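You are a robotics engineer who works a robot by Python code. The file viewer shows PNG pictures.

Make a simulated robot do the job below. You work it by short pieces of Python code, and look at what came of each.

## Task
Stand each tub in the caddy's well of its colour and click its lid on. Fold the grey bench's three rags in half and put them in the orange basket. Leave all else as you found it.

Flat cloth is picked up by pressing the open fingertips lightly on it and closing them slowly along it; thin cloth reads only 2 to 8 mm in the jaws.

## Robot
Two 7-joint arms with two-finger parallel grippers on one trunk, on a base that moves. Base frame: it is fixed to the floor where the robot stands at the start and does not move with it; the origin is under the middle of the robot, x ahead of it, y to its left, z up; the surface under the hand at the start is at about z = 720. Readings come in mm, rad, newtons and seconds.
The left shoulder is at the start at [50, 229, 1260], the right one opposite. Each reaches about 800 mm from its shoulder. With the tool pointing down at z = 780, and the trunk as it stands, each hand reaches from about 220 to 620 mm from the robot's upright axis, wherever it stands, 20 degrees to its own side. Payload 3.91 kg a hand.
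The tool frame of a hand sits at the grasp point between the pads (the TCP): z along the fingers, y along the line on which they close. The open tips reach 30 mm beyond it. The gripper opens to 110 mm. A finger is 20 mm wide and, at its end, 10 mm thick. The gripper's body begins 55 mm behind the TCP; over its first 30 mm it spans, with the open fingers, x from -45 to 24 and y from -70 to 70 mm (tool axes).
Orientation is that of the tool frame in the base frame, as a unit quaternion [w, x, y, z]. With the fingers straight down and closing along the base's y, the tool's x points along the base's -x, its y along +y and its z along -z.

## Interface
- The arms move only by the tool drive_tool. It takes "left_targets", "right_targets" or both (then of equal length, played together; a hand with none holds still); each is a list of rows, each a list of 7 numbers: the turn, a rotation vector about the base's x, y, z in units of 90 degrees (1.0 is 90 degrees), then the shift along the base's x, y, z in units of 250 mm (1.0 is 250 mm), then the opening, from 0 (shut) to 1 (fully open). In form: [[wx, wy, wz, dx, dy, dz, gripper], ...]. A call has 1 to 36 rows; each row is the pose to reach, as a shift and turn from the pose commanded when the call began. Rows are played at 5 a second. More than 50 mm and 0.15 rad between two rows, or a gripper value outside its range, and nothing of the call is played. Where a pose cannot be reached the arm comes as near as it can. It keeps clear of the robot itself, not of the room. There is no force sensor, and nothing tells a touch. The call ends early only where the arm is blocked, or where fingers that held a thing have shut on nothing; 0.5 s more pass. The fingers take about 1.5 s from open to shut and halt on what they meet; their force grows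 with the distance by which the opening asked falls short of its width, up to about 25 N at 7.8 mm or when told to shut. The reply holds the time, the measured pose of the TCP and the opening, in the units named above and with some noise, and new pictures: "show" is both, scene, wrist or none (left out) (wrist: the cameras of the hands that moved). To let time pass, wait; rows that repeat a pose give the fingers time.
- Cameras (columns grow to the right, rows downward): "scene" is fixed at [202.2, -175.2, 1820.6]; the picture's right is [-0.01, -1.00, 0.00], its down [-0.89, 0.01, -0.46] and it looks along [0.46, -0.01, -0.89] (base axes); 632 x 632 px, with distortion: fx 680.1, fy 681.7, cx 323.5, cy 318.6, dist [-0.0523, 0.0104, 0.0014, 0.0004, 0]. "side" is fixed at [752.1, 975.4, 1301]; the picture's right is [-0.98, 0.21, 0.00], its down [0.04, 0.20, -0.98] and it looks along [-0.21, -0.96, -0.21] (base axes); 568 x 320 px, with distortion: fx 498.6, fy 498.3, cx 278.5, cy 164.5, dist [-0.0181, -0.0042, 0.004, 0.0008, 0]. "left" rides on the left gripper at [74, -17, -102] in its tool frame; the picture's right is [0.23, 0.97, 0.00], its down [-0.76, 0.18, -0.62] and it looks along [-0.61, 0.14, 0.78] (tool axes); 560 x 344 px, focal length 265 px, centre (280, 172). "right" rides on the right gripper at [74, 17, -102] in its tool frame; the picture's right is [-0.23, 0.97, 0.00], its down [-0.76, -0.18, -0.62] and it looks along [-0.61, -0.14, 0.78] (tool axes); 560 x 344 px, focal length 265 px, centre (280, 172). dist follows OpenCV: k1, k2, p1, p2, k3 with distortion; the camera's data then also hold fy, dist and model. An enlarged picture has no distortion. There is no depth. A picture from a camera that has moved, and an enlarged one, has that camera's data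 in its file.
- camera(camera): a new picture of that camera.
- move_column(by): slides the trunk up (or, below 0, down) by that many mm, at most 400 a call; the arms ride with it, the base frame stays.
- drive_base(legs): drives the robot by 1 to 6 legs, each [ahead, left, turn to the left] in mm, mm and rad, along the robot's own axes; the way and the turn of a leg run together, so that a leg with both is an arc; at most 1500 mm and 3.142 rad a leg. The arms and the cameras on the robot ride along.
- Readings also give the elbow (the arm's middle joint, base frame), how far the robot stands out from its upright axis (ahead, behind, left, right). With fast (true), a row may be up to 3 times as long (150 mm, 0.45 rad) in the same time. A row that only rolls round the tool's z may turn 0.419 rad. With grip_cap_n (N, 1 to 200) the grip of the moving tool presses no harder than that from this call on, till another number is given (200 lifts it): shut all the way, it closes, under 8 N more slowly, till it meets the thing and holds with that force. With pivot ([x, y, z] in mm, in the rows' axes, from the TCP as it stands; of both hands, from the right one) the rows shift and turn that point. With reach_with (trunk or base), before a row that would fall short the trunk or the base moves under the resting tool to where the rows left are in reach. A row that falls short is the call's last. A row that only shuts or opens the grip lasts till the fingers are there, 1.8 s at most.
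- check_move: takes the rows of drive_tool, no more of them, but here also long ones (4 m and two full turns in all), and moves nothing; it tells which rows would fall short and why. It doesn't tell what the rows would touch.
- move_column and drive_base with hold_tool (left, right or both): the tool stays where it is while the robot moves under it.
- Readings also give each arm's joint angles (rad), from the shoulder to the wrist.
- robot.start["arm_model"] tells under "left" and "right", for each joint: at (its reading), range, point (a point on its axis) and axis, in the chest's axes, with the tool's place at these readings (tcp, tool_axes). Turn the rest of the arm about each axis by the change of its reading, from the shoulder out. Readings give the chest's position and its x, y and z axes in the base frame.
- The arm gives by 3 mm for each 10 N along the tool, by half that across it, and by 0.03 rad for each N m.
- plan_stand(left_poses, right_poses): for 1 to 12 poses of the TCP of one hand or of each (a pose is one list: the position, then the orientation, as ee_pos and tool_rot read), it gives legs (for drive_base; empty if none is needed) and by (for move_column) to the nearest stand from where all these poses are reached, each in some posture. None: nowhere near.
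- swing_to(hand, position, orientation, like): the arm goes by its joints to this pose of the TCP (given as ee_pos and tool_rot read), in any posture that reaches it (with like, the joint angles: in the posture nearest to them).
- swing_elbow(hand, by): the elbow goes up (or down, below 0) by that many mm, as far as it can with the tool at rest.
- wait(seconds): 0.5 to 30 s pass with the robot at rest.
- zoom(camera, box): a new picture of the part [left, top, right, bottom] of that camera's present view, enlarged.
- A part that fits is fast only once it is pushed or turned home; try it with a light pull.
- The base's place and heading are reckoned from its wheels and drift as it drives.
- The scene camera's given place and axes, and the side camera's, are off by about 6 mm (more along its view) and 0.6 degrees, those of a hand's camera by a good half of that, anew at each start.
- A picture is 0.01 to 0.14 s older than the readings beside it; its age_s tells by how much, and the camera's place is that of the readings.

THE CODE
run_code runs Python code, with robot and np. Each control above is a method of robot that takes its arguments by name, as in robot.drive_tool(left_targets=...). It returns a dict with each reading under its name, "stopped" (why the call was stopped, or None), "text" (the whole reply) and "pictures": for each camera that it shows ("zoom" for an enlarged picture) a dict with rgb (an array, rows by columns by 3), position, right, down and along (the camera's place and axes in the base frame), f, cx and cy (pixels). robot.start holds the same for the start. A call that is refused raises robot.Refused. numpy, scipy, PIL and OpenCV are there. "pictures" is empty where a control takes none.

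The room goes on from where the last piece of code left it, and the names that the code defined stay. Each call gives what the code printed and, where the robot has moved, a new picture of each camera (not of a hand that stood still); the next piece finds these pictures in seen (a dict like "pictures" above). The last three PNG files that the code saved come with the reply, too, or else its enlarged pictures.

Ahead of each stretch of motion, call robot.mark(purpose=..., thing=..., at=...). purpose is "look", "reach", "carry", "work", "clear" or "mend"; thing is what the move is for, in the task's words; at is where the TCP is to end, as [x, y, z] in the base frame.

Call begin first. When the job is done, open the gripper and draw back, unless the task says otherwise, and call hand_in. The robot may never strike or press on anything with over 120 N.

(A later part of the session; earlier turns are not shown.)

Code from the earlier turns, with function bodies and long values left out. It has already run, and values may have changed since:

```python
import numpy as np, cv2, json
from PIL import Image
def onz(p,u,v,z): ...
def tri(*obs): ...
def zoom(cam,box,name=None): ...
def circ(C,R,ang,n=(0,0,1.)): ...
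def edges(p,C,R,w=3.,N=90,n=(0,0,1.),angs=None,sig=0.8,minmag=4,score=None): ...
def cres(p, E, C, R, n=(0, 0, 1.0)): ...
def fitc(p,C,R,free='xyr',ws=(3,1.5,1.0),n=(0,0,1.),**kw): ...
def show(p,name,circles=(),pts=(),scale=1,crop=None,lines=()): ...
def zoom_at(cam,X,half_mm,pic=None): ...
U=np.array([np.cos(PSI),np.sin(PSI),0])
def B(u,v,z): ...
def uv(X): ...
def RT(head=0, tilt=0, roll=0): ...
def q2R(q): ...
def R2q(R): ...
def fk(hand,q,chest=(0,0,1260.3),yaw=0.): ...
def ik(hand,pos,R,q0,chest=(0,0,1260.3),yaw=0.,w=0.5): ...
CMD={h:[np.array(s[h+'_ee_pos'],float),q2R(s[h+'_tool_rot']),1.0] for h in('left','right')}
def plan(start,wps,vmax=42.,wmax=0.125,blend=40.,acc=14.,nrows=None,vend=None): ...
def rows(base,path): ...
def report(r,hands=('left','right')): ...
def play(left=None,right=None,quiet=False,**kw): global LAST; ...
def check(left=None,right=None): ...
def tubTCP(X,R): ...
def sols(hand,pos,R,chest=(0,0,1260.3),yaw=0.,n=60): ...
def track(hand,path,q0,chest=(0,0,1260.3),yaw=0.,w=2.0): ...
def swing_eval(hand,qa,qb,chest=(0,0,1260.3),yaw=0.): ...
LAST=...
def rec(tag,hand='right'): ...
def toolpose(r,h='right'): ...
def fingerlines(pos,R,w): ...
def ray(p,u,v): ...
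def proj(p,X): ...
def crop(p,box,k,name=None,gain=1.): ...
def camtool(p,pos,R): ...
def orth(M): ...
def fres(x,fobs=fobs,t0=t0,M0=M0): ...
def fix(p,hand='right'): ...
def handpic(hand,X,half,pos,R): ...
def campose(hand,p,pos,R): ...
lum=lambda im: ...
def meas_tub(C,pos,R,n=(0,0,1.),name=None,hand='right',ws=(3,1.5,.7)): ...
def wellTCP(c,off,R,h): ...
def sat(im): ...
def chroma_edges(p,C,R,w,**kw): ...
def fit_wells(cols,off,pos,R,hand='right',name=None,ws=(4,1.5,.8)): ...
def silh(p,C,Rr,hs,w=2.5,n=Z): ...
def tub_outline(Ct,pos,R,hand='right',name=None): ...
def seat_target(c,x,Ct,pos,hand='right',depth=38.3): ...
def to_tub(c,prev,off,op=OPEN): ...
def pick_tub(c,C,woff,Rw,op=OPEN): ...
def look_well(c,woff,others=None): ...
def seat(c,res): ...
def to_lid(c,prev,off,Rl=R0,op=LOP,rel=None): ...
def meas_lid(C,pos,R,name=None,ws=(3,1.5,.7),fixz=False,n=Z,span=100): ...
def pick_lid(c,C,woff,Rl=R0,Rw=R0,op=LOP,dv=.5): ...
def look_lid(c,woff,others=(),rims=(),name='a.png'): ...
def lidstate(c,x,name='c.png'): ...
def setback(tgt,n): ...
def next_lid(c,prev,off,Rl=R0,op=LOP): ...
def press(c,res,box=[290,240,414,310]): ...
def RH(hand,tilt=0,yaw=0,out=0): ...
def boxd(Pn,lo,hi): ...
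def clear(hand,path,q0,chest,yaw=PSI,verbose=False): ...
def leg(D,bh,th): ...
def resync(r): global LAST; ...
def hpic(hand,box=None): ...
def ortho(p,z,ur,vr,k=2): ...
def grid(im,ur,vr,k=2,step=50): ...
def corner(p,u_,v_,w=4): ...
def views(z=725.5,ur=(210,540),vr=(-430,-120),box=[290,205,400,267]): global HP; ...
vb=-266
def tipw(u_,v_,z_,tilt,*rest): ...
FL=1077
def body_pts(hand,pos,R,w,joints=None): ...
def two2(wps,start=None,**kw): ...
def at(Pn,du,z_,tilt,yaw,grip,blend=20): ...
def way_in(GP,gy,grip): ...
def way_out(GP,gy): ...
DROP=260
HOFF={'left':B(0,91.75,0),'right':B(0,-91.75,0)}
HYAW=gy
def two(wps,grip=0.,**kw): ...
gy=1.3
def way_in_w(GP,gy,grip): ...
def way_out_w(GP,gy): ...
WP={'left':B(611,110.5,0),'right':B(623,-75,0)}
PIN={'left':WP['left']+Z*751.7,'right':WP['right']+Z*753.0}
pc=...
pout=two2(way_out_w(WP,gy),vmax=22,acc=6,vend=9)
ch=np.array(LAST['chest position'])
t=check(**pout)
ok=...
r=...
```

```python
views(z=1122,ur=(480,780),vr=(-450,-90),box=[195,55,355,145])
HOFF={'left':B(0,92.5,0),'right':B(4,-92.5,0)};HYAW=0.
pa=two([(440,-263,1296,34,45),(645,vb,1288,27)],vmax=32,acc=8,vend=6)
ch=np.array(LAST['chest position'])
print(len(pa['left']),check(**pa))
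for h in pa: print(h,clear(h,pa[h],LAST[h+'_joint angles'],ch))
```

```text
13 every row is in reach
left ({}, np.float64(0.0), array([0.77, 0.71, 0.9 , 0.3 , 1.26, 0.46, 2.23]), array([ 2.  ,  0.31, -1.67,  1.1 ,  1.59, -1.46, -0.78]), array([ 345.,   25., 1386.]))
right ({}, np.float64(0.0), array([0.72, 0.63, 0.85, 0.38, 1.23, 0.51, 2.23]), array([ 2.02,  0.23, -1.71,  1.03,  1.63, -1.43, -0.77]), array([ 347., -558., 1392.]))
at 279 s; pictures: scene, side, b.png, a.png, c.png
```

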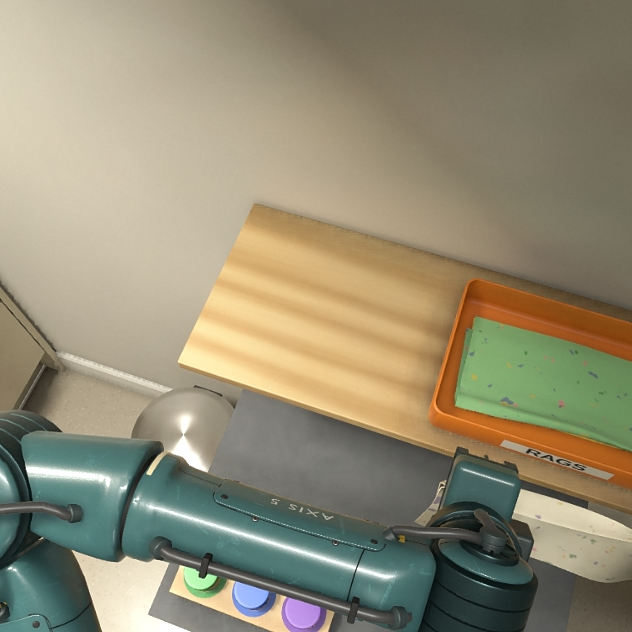

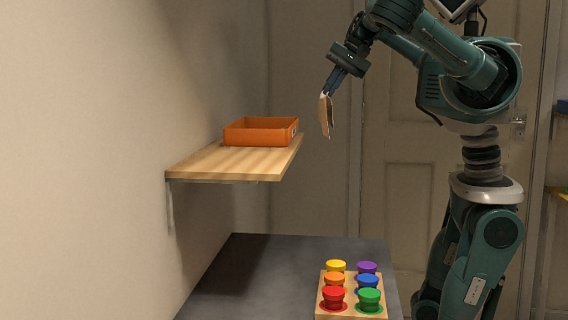

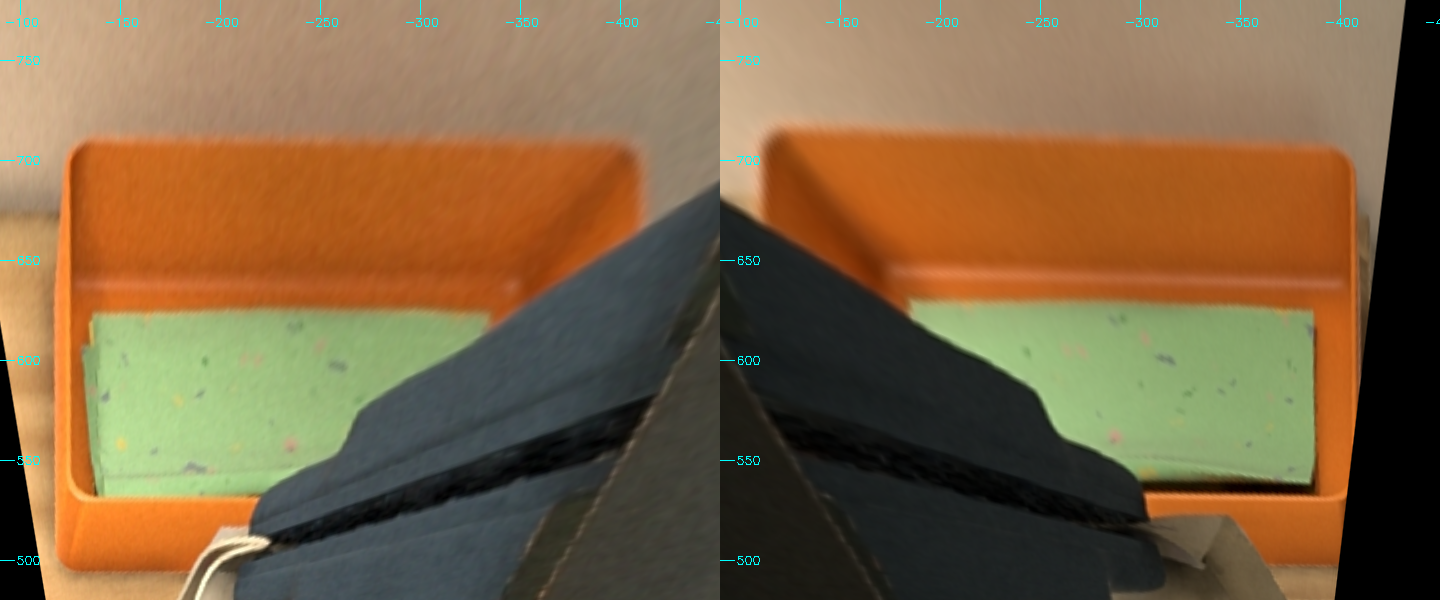

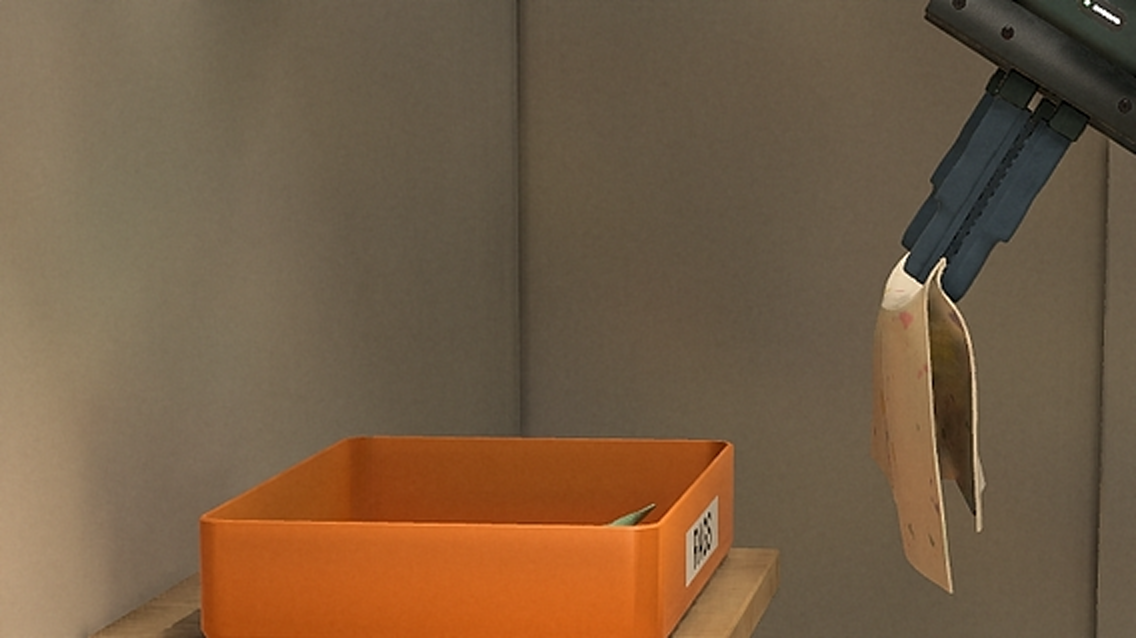

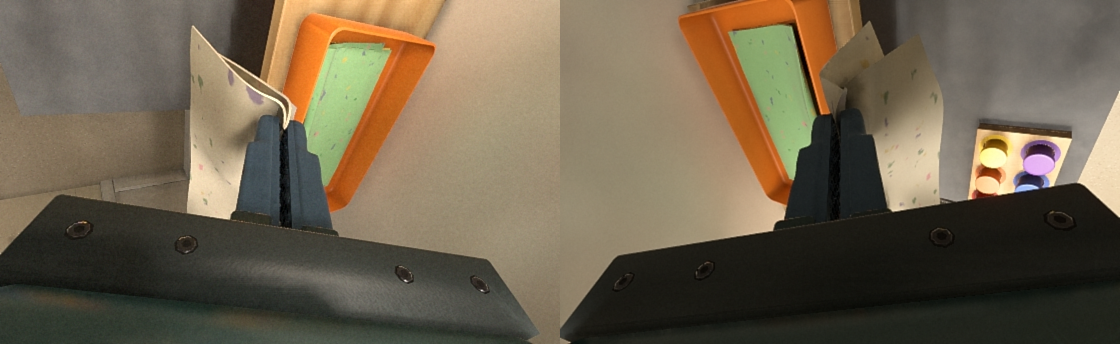

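```python
HOFF={'left':B(0,92.5,0),'right':B(1,-92.5,0)};HYAW=-1.
pa=two([(440,-262,1296,34,45),(645,vb,1288,27)],vmax=32,acc=8,vend=6)
t=check(**pa);print(t)
if 'every row is in reach' in t:
    r=play(**pa,show='none')
    views(z=1122,ur=(480,780),vr=(-450,-90),box=[195,45,355,145])
```

```text
every row is in reach
left uvz [ 644.66 -172.25 1287.3 ] err [ 0.11  1.29 -0.7 ] rot err deg [ 0.11 -0.05  0.01] w 2.4 q [ 2.    0.31 -1.66  1.11  1.58 -1.46 -0.79] elbow [ 345.31   28.29 1383.9 ]
right uvz [ 646.21 -357.18 1288.  ] err [0.65 1.17 0.  ] rot err deg [-0.24  0.01  0.09] w 3.0 q [ 2.02  0.23 -1.7   1.04  1.61 -1.45 -0.74] elbow [ 346.72 -557.82 1392.1 ]
t 281.9 stopped None chest [-76.3, -267.0, 1261.1]
at 283 s; pictures: scene, right, left, side, b.png, a.png, c.png
```

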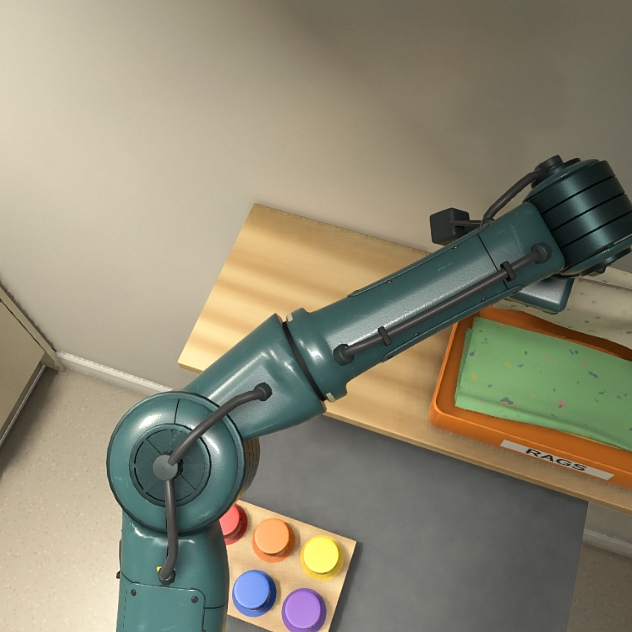

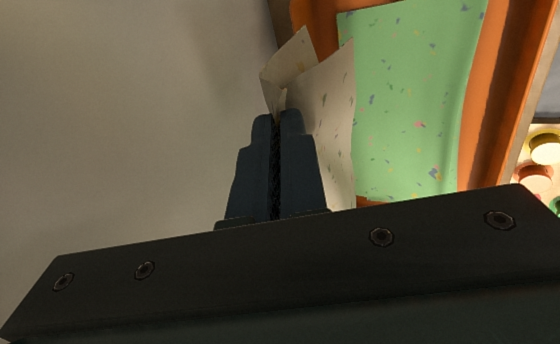

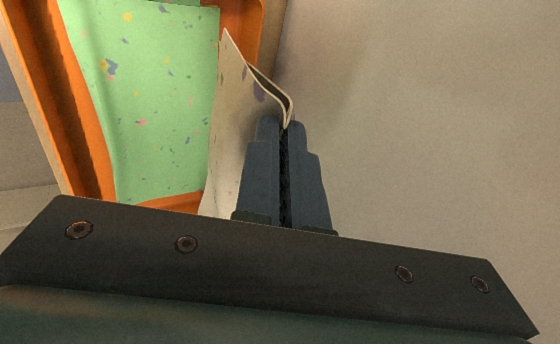

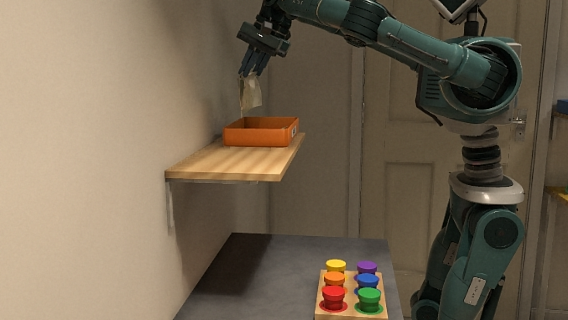

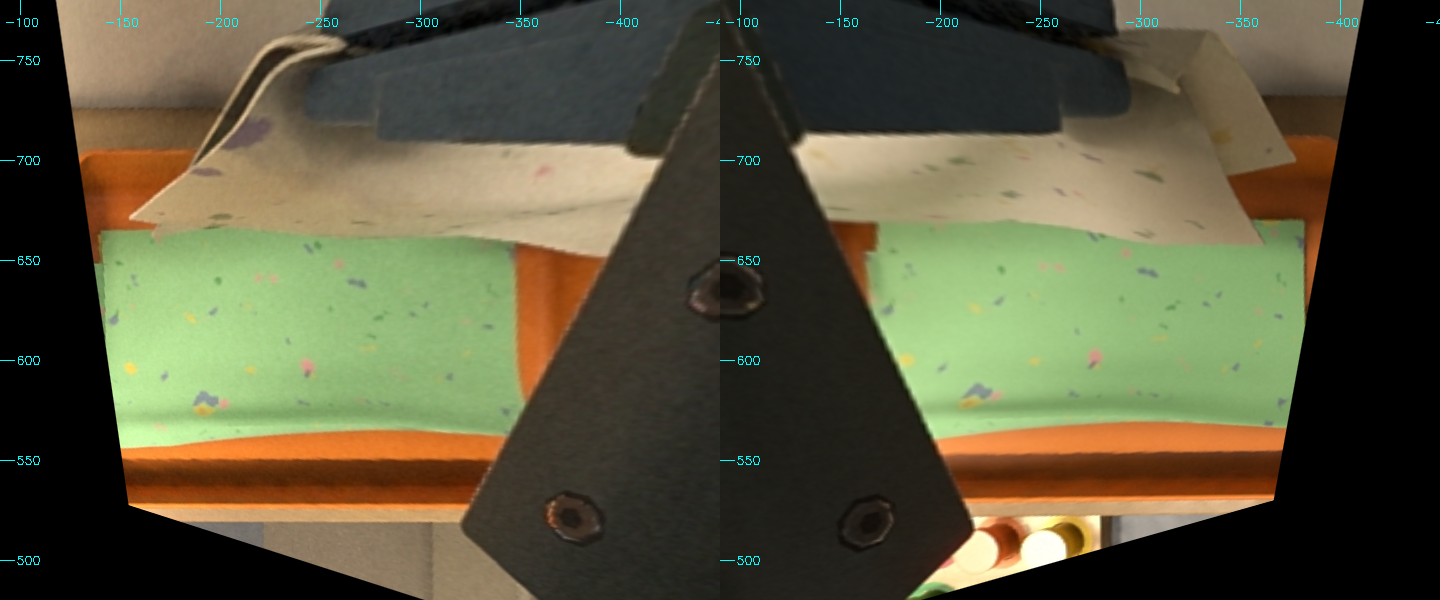

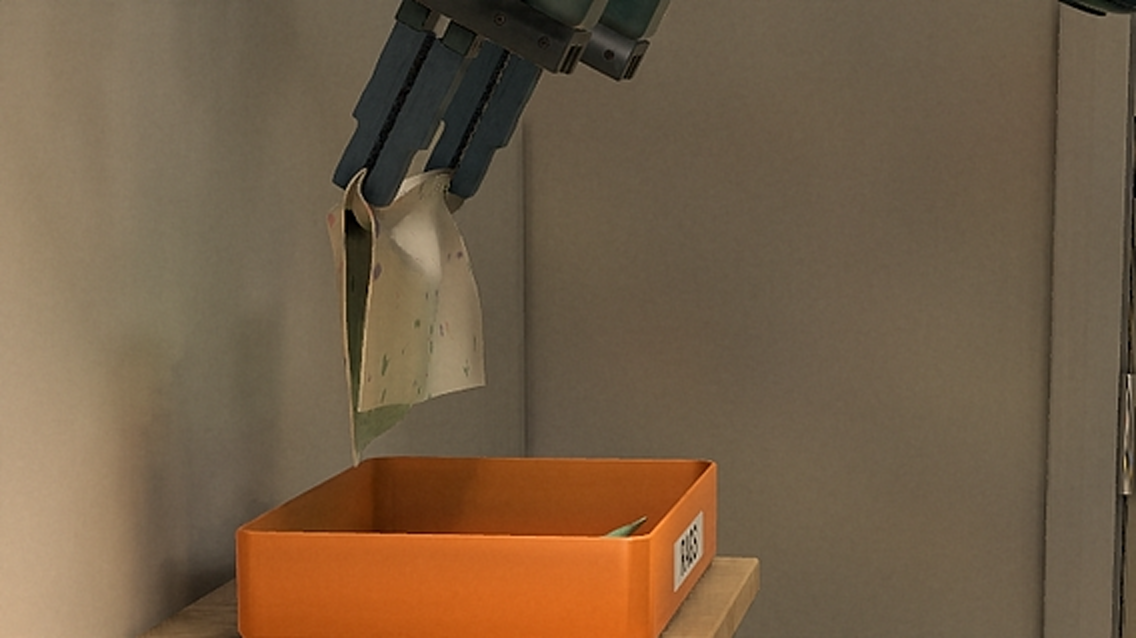

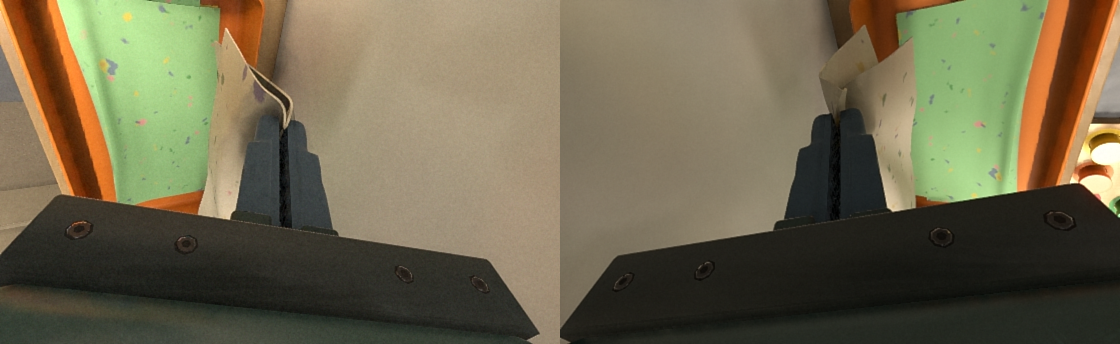

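```python
pl=two([tipw(668,vb,FL+146,25,15),tipw(684,vb,FL+124,25,8),tipw(665,vb,FL+111,24,12),tipw(634,vb,FL+88,22,15),tipw(599,vb,FL+55,19,15),tipw(572,vb,FL+27,16)],vmax=15,acc=7,vend=5)
ch=np.array(LAST['chest position'])
t=check(**pl);print(len(pl['left']),t)
for h in pl: print(h,clear(h,pl[h],LAST[h+'_joint angles'],ch))
if 'every row is in reach' in t:
    robot.mark(purpose='carry',thing='folded white rag into the orange basket',at=pl['right'][-1][0].round().tolist())
    r=play(**pl,show='none')
    views(z=1088,ur=(480,780),vr=(-450,-90),box=[195,45,355,145])
```

```text
17 every row is in reach
left ({'shelf': (29, 16, 0), 'wall': (50, 4, 91), 'bk_front': (18, 16, 3), 'bk_l': (36, 13, 10)}, np.float64(0.0), array([0.98, 0.68, 0.82, 0.95, 1.28, 0.55, 2.18]), array([ 1.82,  0.48, -1.75,  1.56,  1.55, -1.38, -0.5 ]), array([ 346.,   78., 1328.]))
right ({'shelf': (29, 16, 20), 'wall': (49, 4, 40), 'bk_front': (19, 16, 33), 'bk_r': (28, 14, 10), 'bracket2': (52, 16, 30)}, np.float64(0.0), array([0.96, 0.6 , 0.77, 0.94, 1.25, 0.56, 2.22]), array([ 1.85,  0.41, -1.79,  1.52,  1.58, -1.35, -0.44]), array([ 352., -611., 1338.]))
left uvz [ 563.7  -172.17 1132.1 ] err [ 0.43  1.26 -0.74] rot err deg [ 0.1  -0.23  0.21] w 2.4 q [ 1.82  0.48 -1.76  1.57  1.55 -1.37 -0.5 ] elbow [ 345.9    78.77 1329.1 ]
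right uvz [ 564.52 -357.15 1132.7 ] err [ 0.27  1.34 -0.14] rot err deg [-0.05  0.22  0.1 ] w 3.0 q [ 1.85  0.4  -1.79  1.52  1.58 -1.35 -0.44] elbow [ 352.98 -609.84 1338.9 ]
t 286.6 stopped None chest [-76.5, -267.3, 1261.9]
at 287 s; pictures: scene, right, left, side, b.png, a.png, c.png
```

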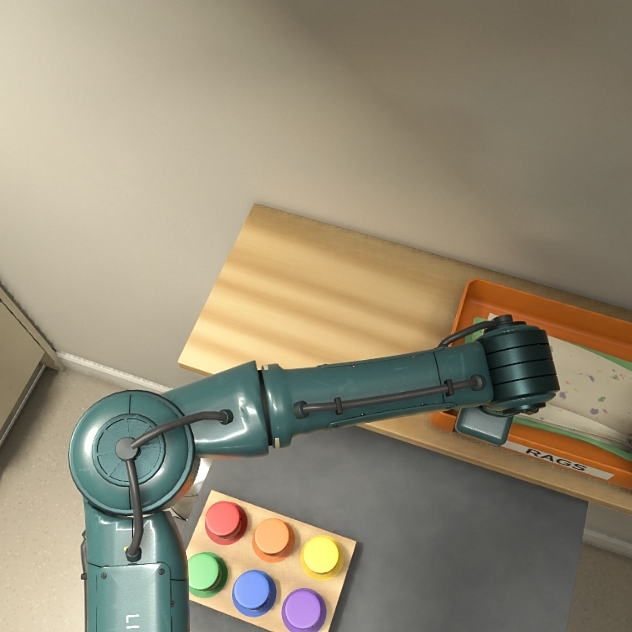

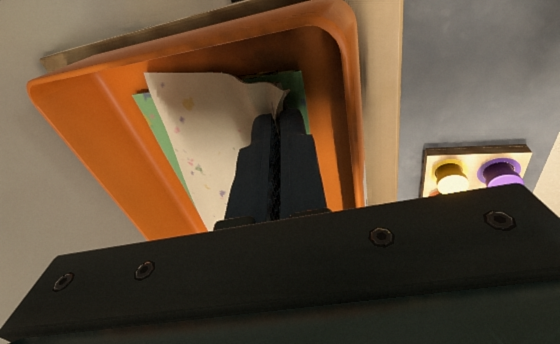

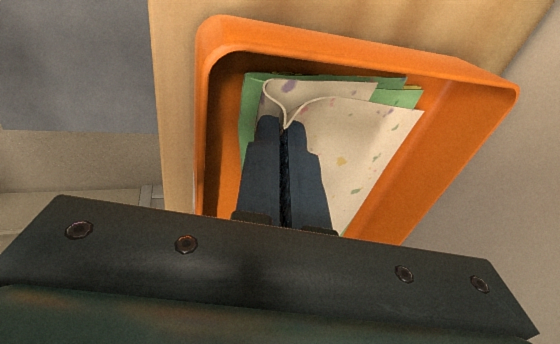

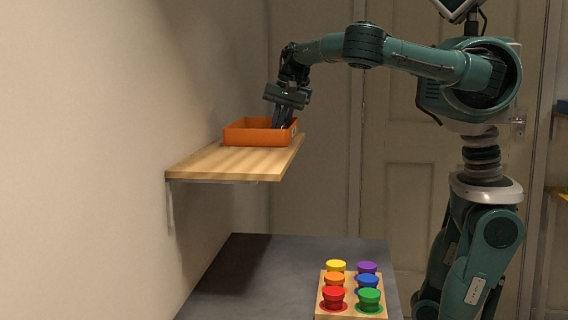

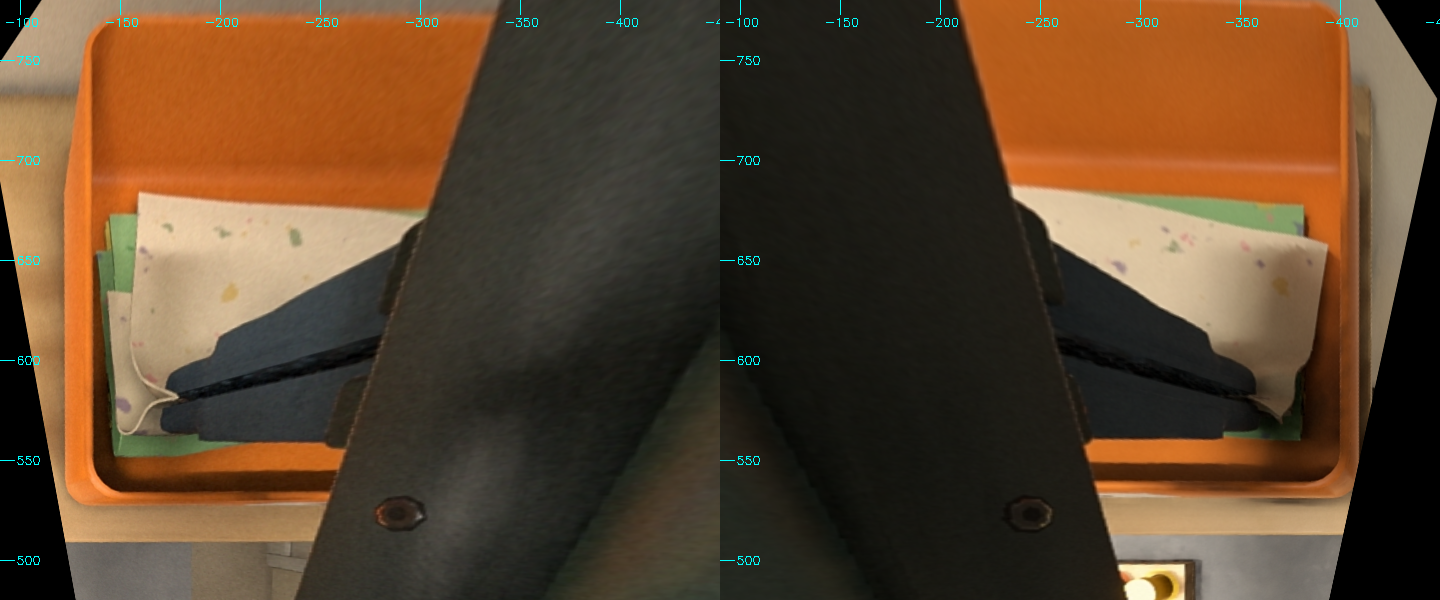

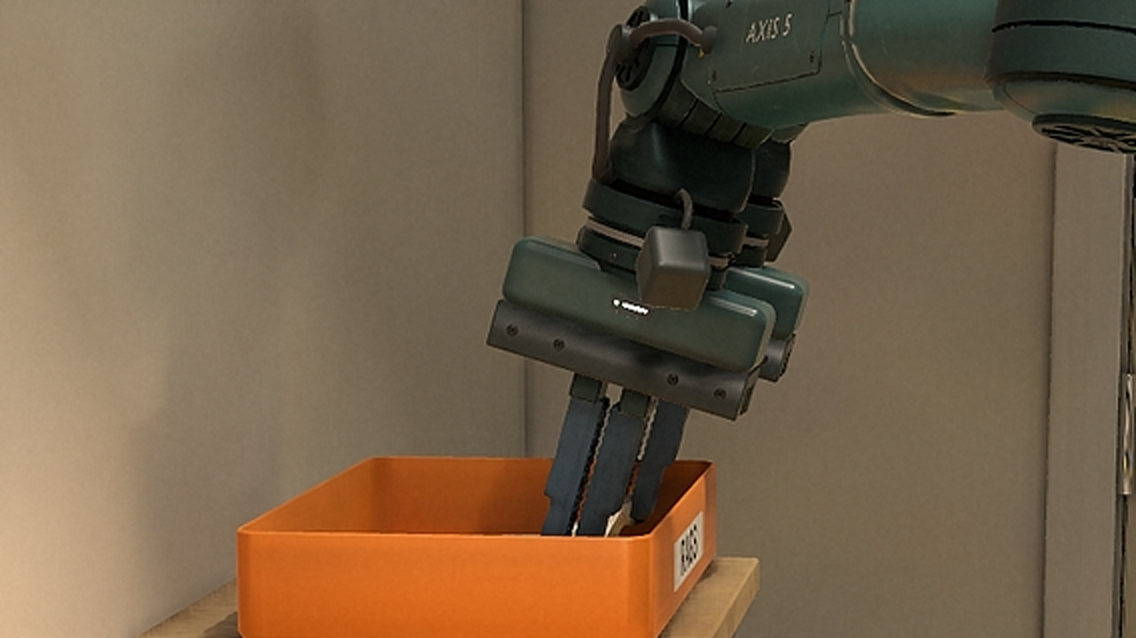

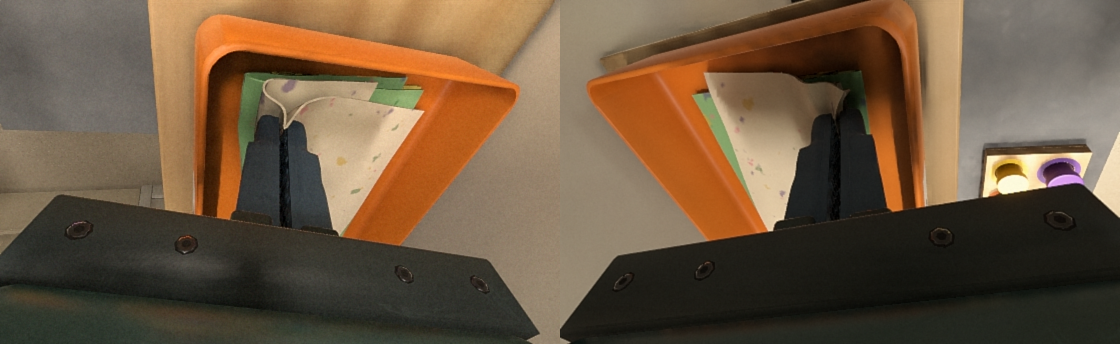

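```python
show(zoom('left',[225,50,445,185]),'a.png',scale=2)
show(zoom('right',[115,45,335,180]),'b.png',scale=2)
show(zoom('scene',[440,270,632,462]),'c.png',scale=1)
```

```text
at 287 s; pictures: a.png, b.png, c.png
```

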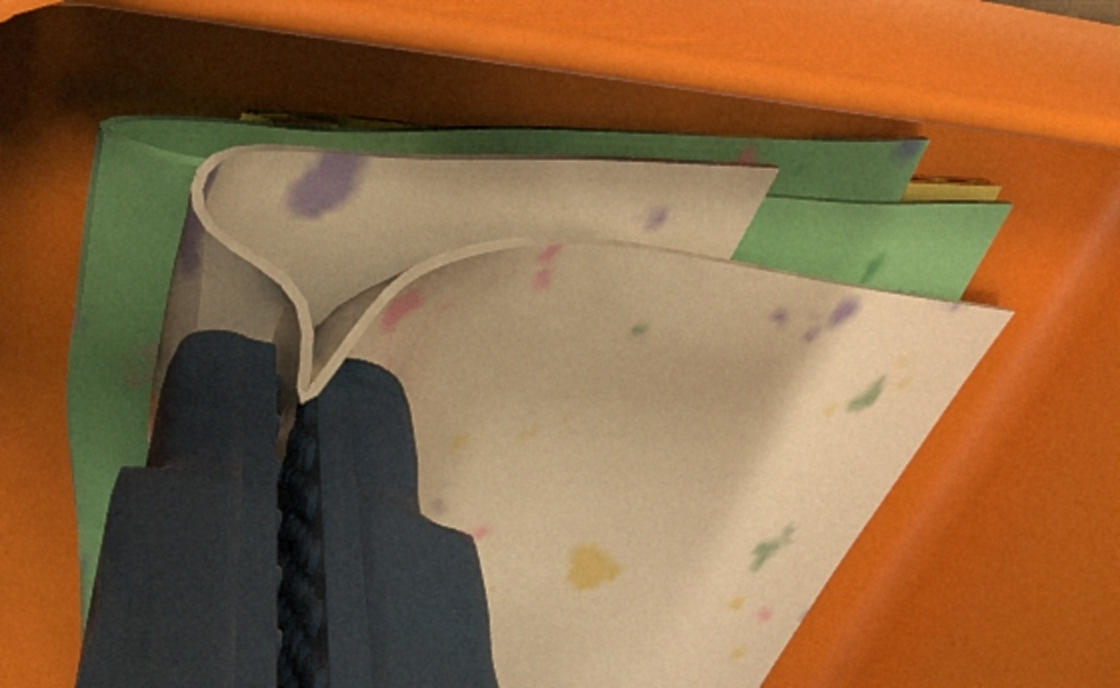

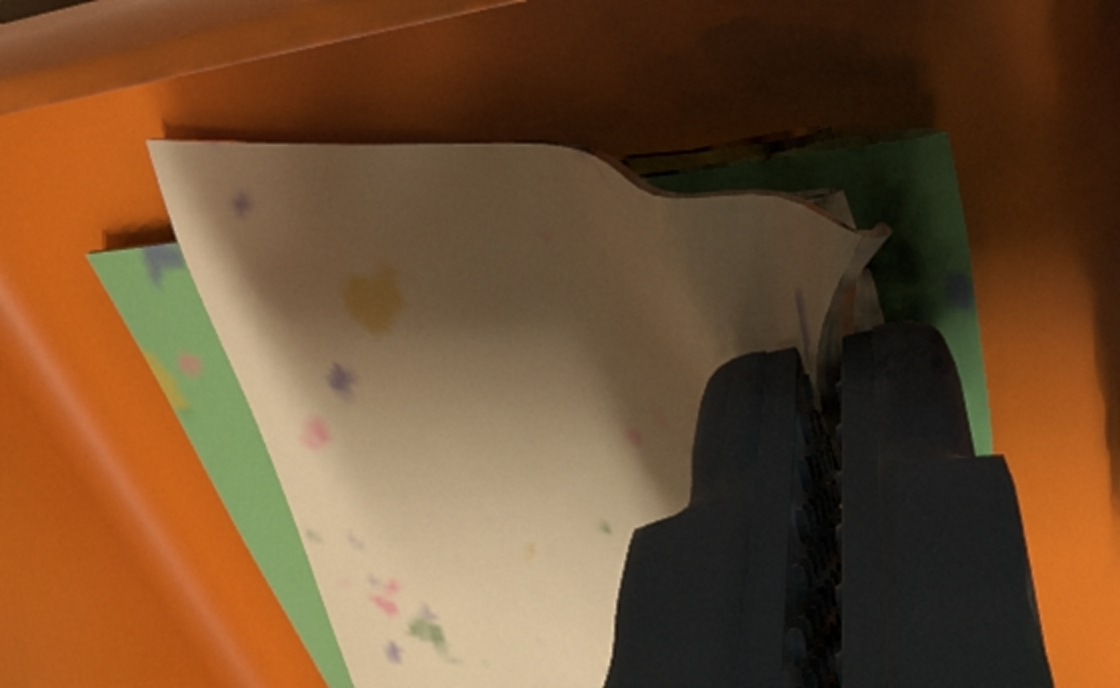

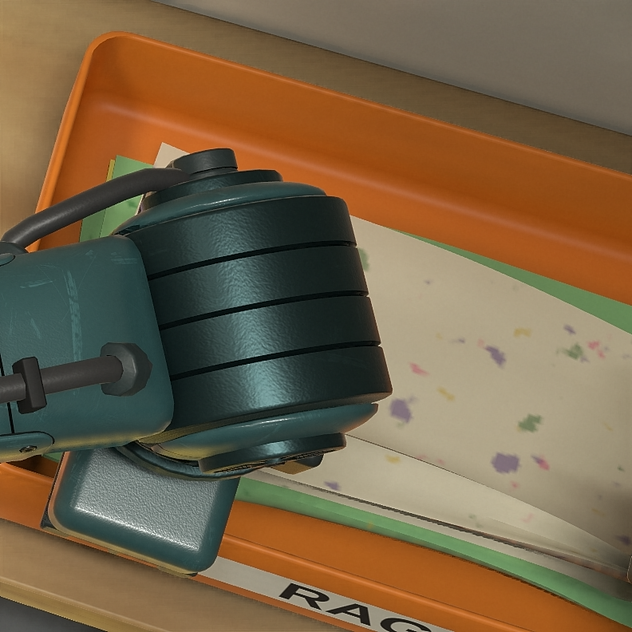

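```python
pr=two([tipw(598,vb,FL+62,19,15),tipw(636,vb,FL+99,22,15),tipw(672,vb,FL+123,24,12),tipw(694,vb,FL+124,25)],vmax=18,acc=7,vend=5)
ch=np.array(LAST['chest position'])
t=check(**pr);print(len(pr['left']),t)
for h in pr: print(h,clear(h,pr[h],LAST[h+'_joint angles'],ch))
if 'every row is in reach' in t:
    robot.mark(purpose='mend',thing='white rag: lay it again so that its free edges meet',at=pr['right'][-1][0].round().tolist())
    r=play(**pr,show='none')
    views(z=1088,ur=(480,780),vr=(-450,-90),box=[195,45,355,145])
    Image.fromarray(np.hstack([zoom('left',[130,0,350,135])['rgb'],zoom('right',[210,0,430,135])['rgb']])).save('c.png')
```

```text
12 every row is in reach
left ({'shelf': (33, 0, 0), 'wall': (36, 11, 91), 'bk_front': (22, 0, 3), 'bk_l': (36, 0, 11)}, np.float64(0.0), array([1.07, 0.64, 0.81, 0.9 , 1.29, 0.61, 2.12]), array([ 1.88,  0.23, -1.69,  0.94,  1.57, -1.37, -0.88]), array([ 362.,    4., 1353.]))
right ({'shelf': (33, 0, 20), 'wall': (35, 11, 40), 'bk_front': (23, 0, 33), 'bk_r': (28, 0, 10), 'bracket2': (55, 0, 30)}, np.float64(0.0), array([1.05, 0.56, 0.77, 0.84, 1.26, 0.62, 2.17]), array([ 1.9 ,  0.16, -1.73,  0.87,  1.6 , -1.37, -0.83]), array([ 364., -536., 1358.]))
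left uvz [ 681.24 -172.7  1227.9 ] err [ 0.2   0.78 -0.29] rot err deg [-0.07  0.   -0.04] w 2.4 q [ 1.88  0.24 -1.68  0.94  1.56 -1.38 -0.88] elbow [ 363.06    6.25 1351.9 ]
right uvz [ 682.28 -357.4  1228.7 ] err [0.34 1.05 0.51] rot err deg [ 0.03 -0.    0.25] w 3.0 q [ 1.89  0.15 -1.72  0.87  1.58 -1.37 -0.84] elbow [ 364.26 -535.64 1356.2 ]
t 289.3 stopped None chest [-76.6, -267.3, 1261.7]
at 290 s; pictures: scene, right, left, side, b.png, a.png, c.png
```

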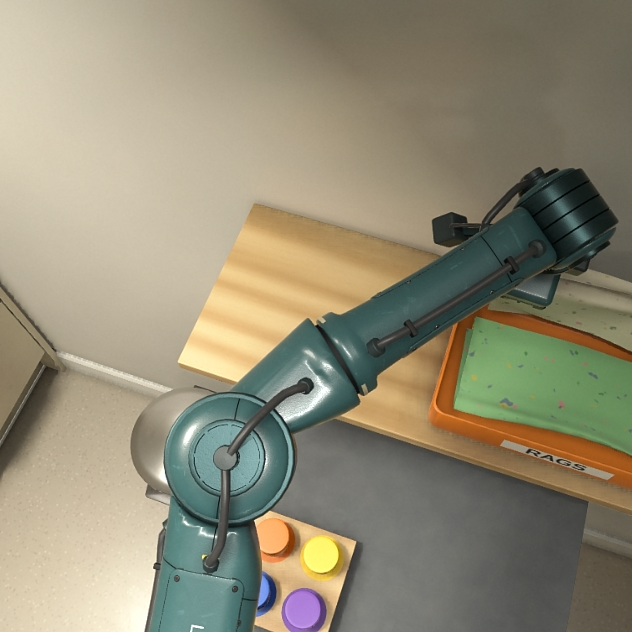

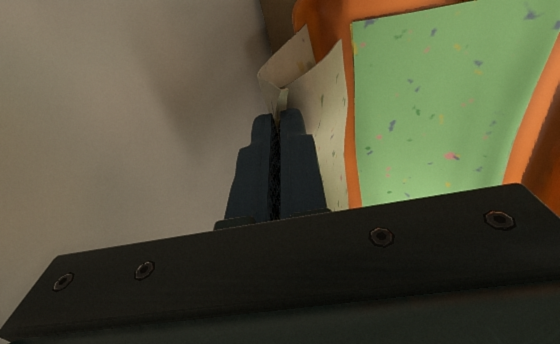

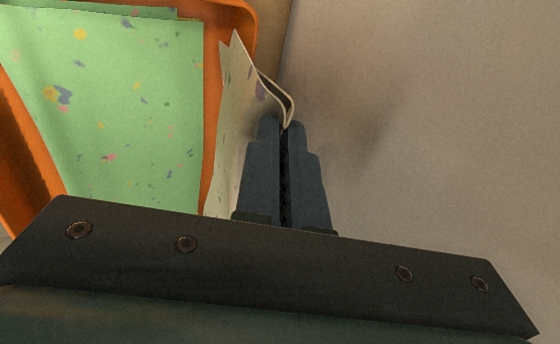

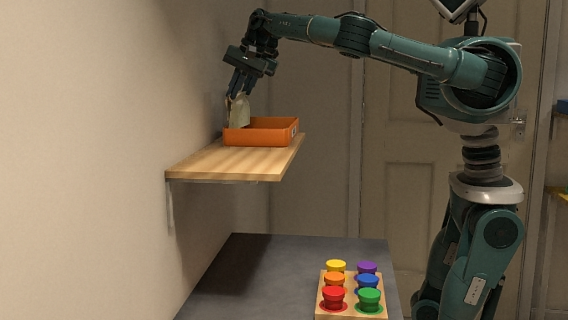

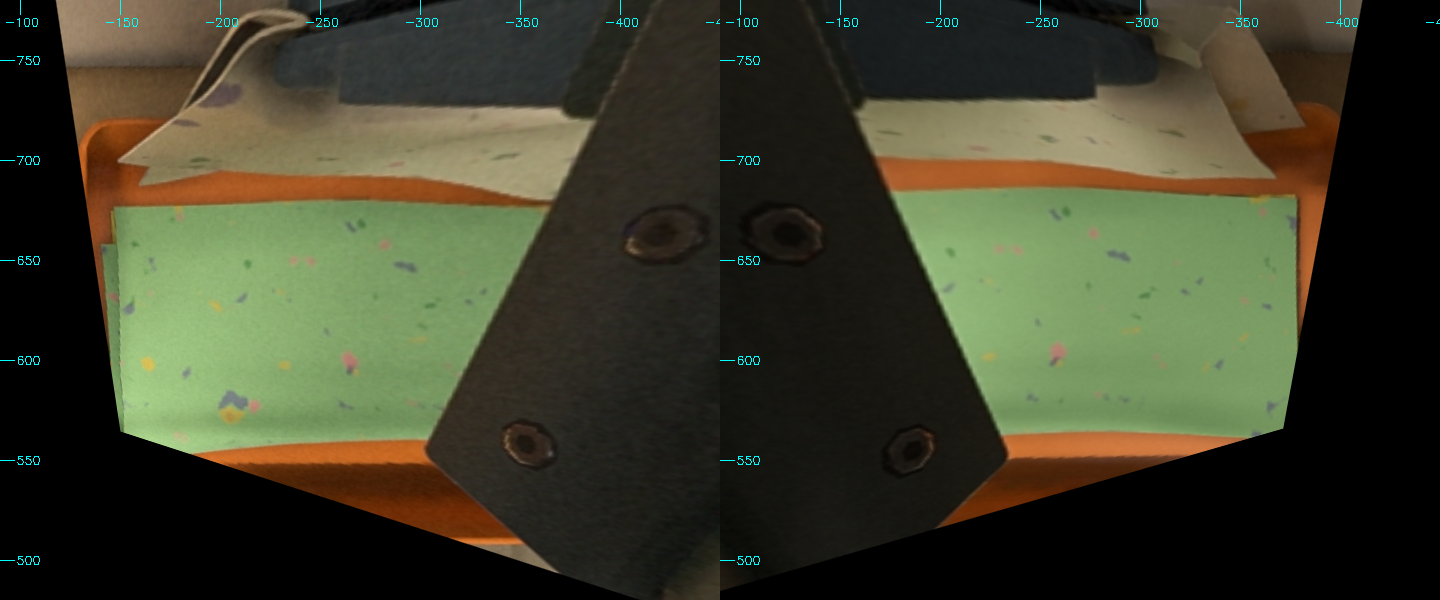

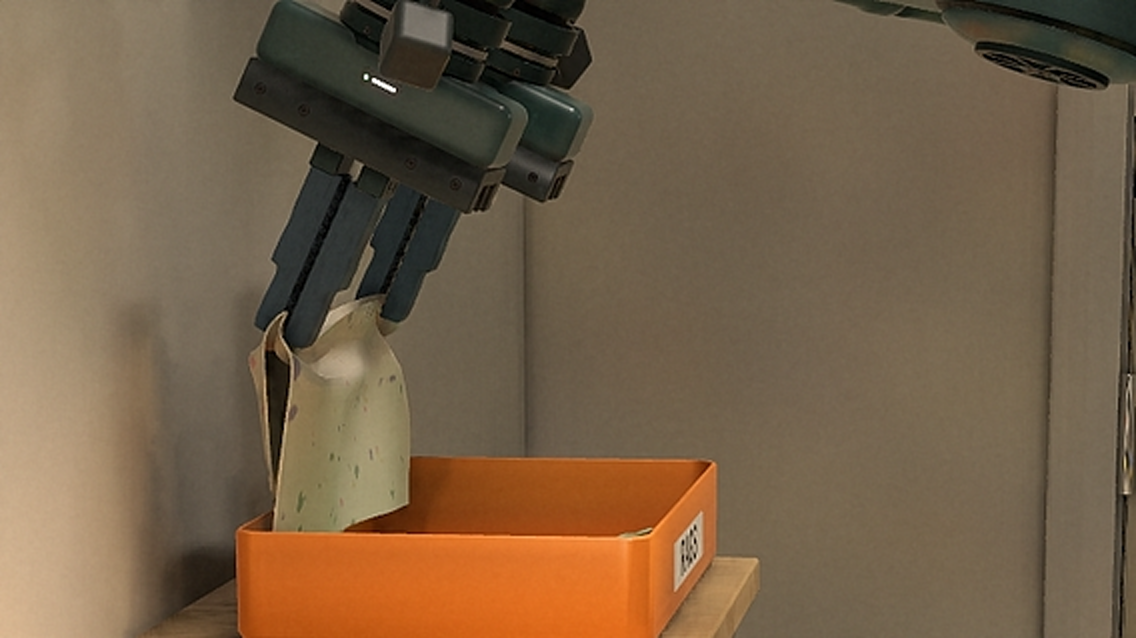

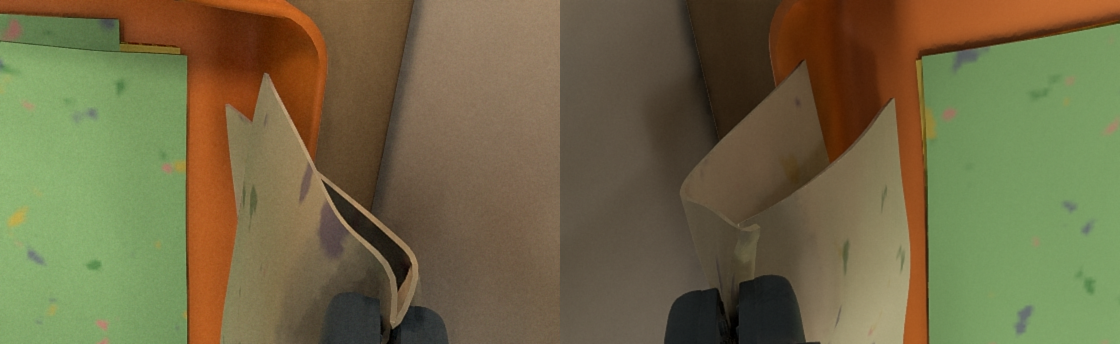

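```python
def lr(WL,WR,**kw):
    out={}
    for h,Ws in(('left',WL),('right',WR)):
        W=[]
        for (u_,z_,tl,bl) in Ws:
            w=tipw(u_,vb,FL+z_,tl)
            W.append([B(*w[:3])+HOFF[h],RH(h,tl,HYAW),0.,bl])
        out[h]=plan(CMD[h],W,**kw);kw=dict(kw,nrows=len(out[h]))
    return out
p1=lr([(701,120,25,3),(698,115,25,4),(685,112,25,5),(675,101,24,6),(663,87,23,6)],
      [(692,116,25,3),(686,110,25,4),(675,106,25,5),(665,100,24,6),(654,89,23,6)],vmax=9,acc=5,vend=5)
ch=np.array(LAST['chest position'])
t=check(**p1);print(len(p1['left']),t)
for h in p1:
    print(h,clear(h,p1[h],LAST[h+'_joint angles'],ch))
    print([ (round(uv(p+R[:,2]*30)[0]),round((p+R[:,2]*30)[2]-FL)) for p,R,g in [a[:3] for a in p1[h]]])
```

```text
9 every row is in reach
left ({'wall': (30, 1, 91), 'bk_back': (58, 8, 30), 'bk_l': (54, 8, 10)}, np.float64(0.0), array([1.09, 0.62, 0.86, 0.87, 1.3 , 0.63, 2.11]), array([ 1.85,  0.33, -1.71,  1.16,  1.54, -1.36, -0.75]), array([ 359.,   33., 1342.]))
Traceback (most recent call last):
  File "code105", line 16, in <module>
    print([ (round(uv(p+R[:,2]*30)[0]),round((p+R[:,2]*30)[2]-FL)) for p,R,g in [a[:3] for a in p1[h]]])
                        ~^^^^^
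TypeError: Single rotation is not subscriptable.
at 290 s; pictures: scene, side
```

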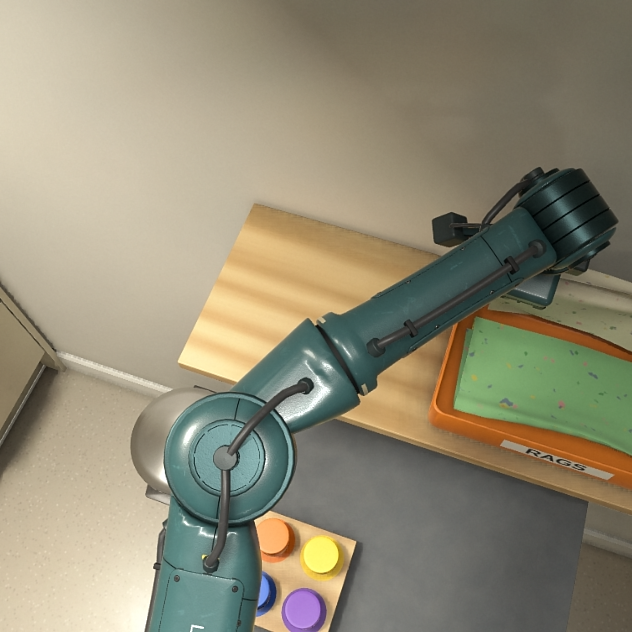

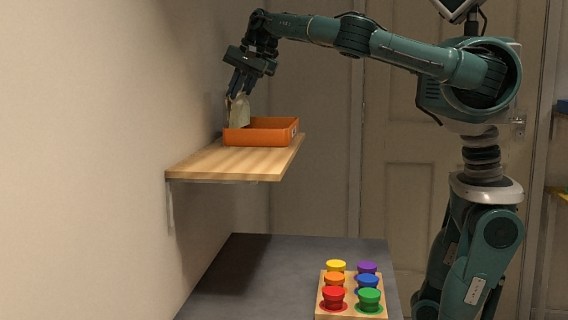

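```python
for h in p1:
    tp=[a[0]+a[1].apply([0,0,30]) for a in p1[h]]
    print(h,[(round(uv(p)[0]),round(p[2]-FL)) for p in tp])
r=play(**p1,show='none')
views(z=1084,ur=(480,780),vr=(-450,-90),box=[195,45,355,145])
Image.fromarray(np.hstack([zoom('left',[160,0,380,135])['rgb'],zoom('right',[180,0,400,135])['rgb']])).save('c.png')
```

```text
left [(697, 122), (700, 118), (694, 114), (686, 112), (680, 107), (675, 101), (669, 95), (665, 89), (663, 87)]
right [(694, 121), (692, 115), (687, 110), (680, 107), (673, 104), (667, 100), (661, 95), (657, 91), (655, 89)]
left uvz [ 651.66 -172.46 1191.1 ] err [ 0.71  0.85 -0.52] rot err deg [ 0.09 -0.25  0.01] w 2.4 q [ 1.86  0.33 -1.73  1.17  1.55 -1.35 -0.74] elbow [ 358.11   34.04 1344.1 ]
right uvz [ 643.8 -357.  1193.2] err [ 1.    1.23 -0.42] rot err deg [-0.24 -0.01  0.19] w 3.0 q [ 1.89  0.27 -1.77  1.16  1.58 -1.34 -0.67] elbow [ 359.82 -570.06 1354.1 ]
t 292.3 stopped None chest [-76.1, -267.2, 1260.9]
at 292 s; pictures: scene, right, left, side, b.png, a.png, c.png
```

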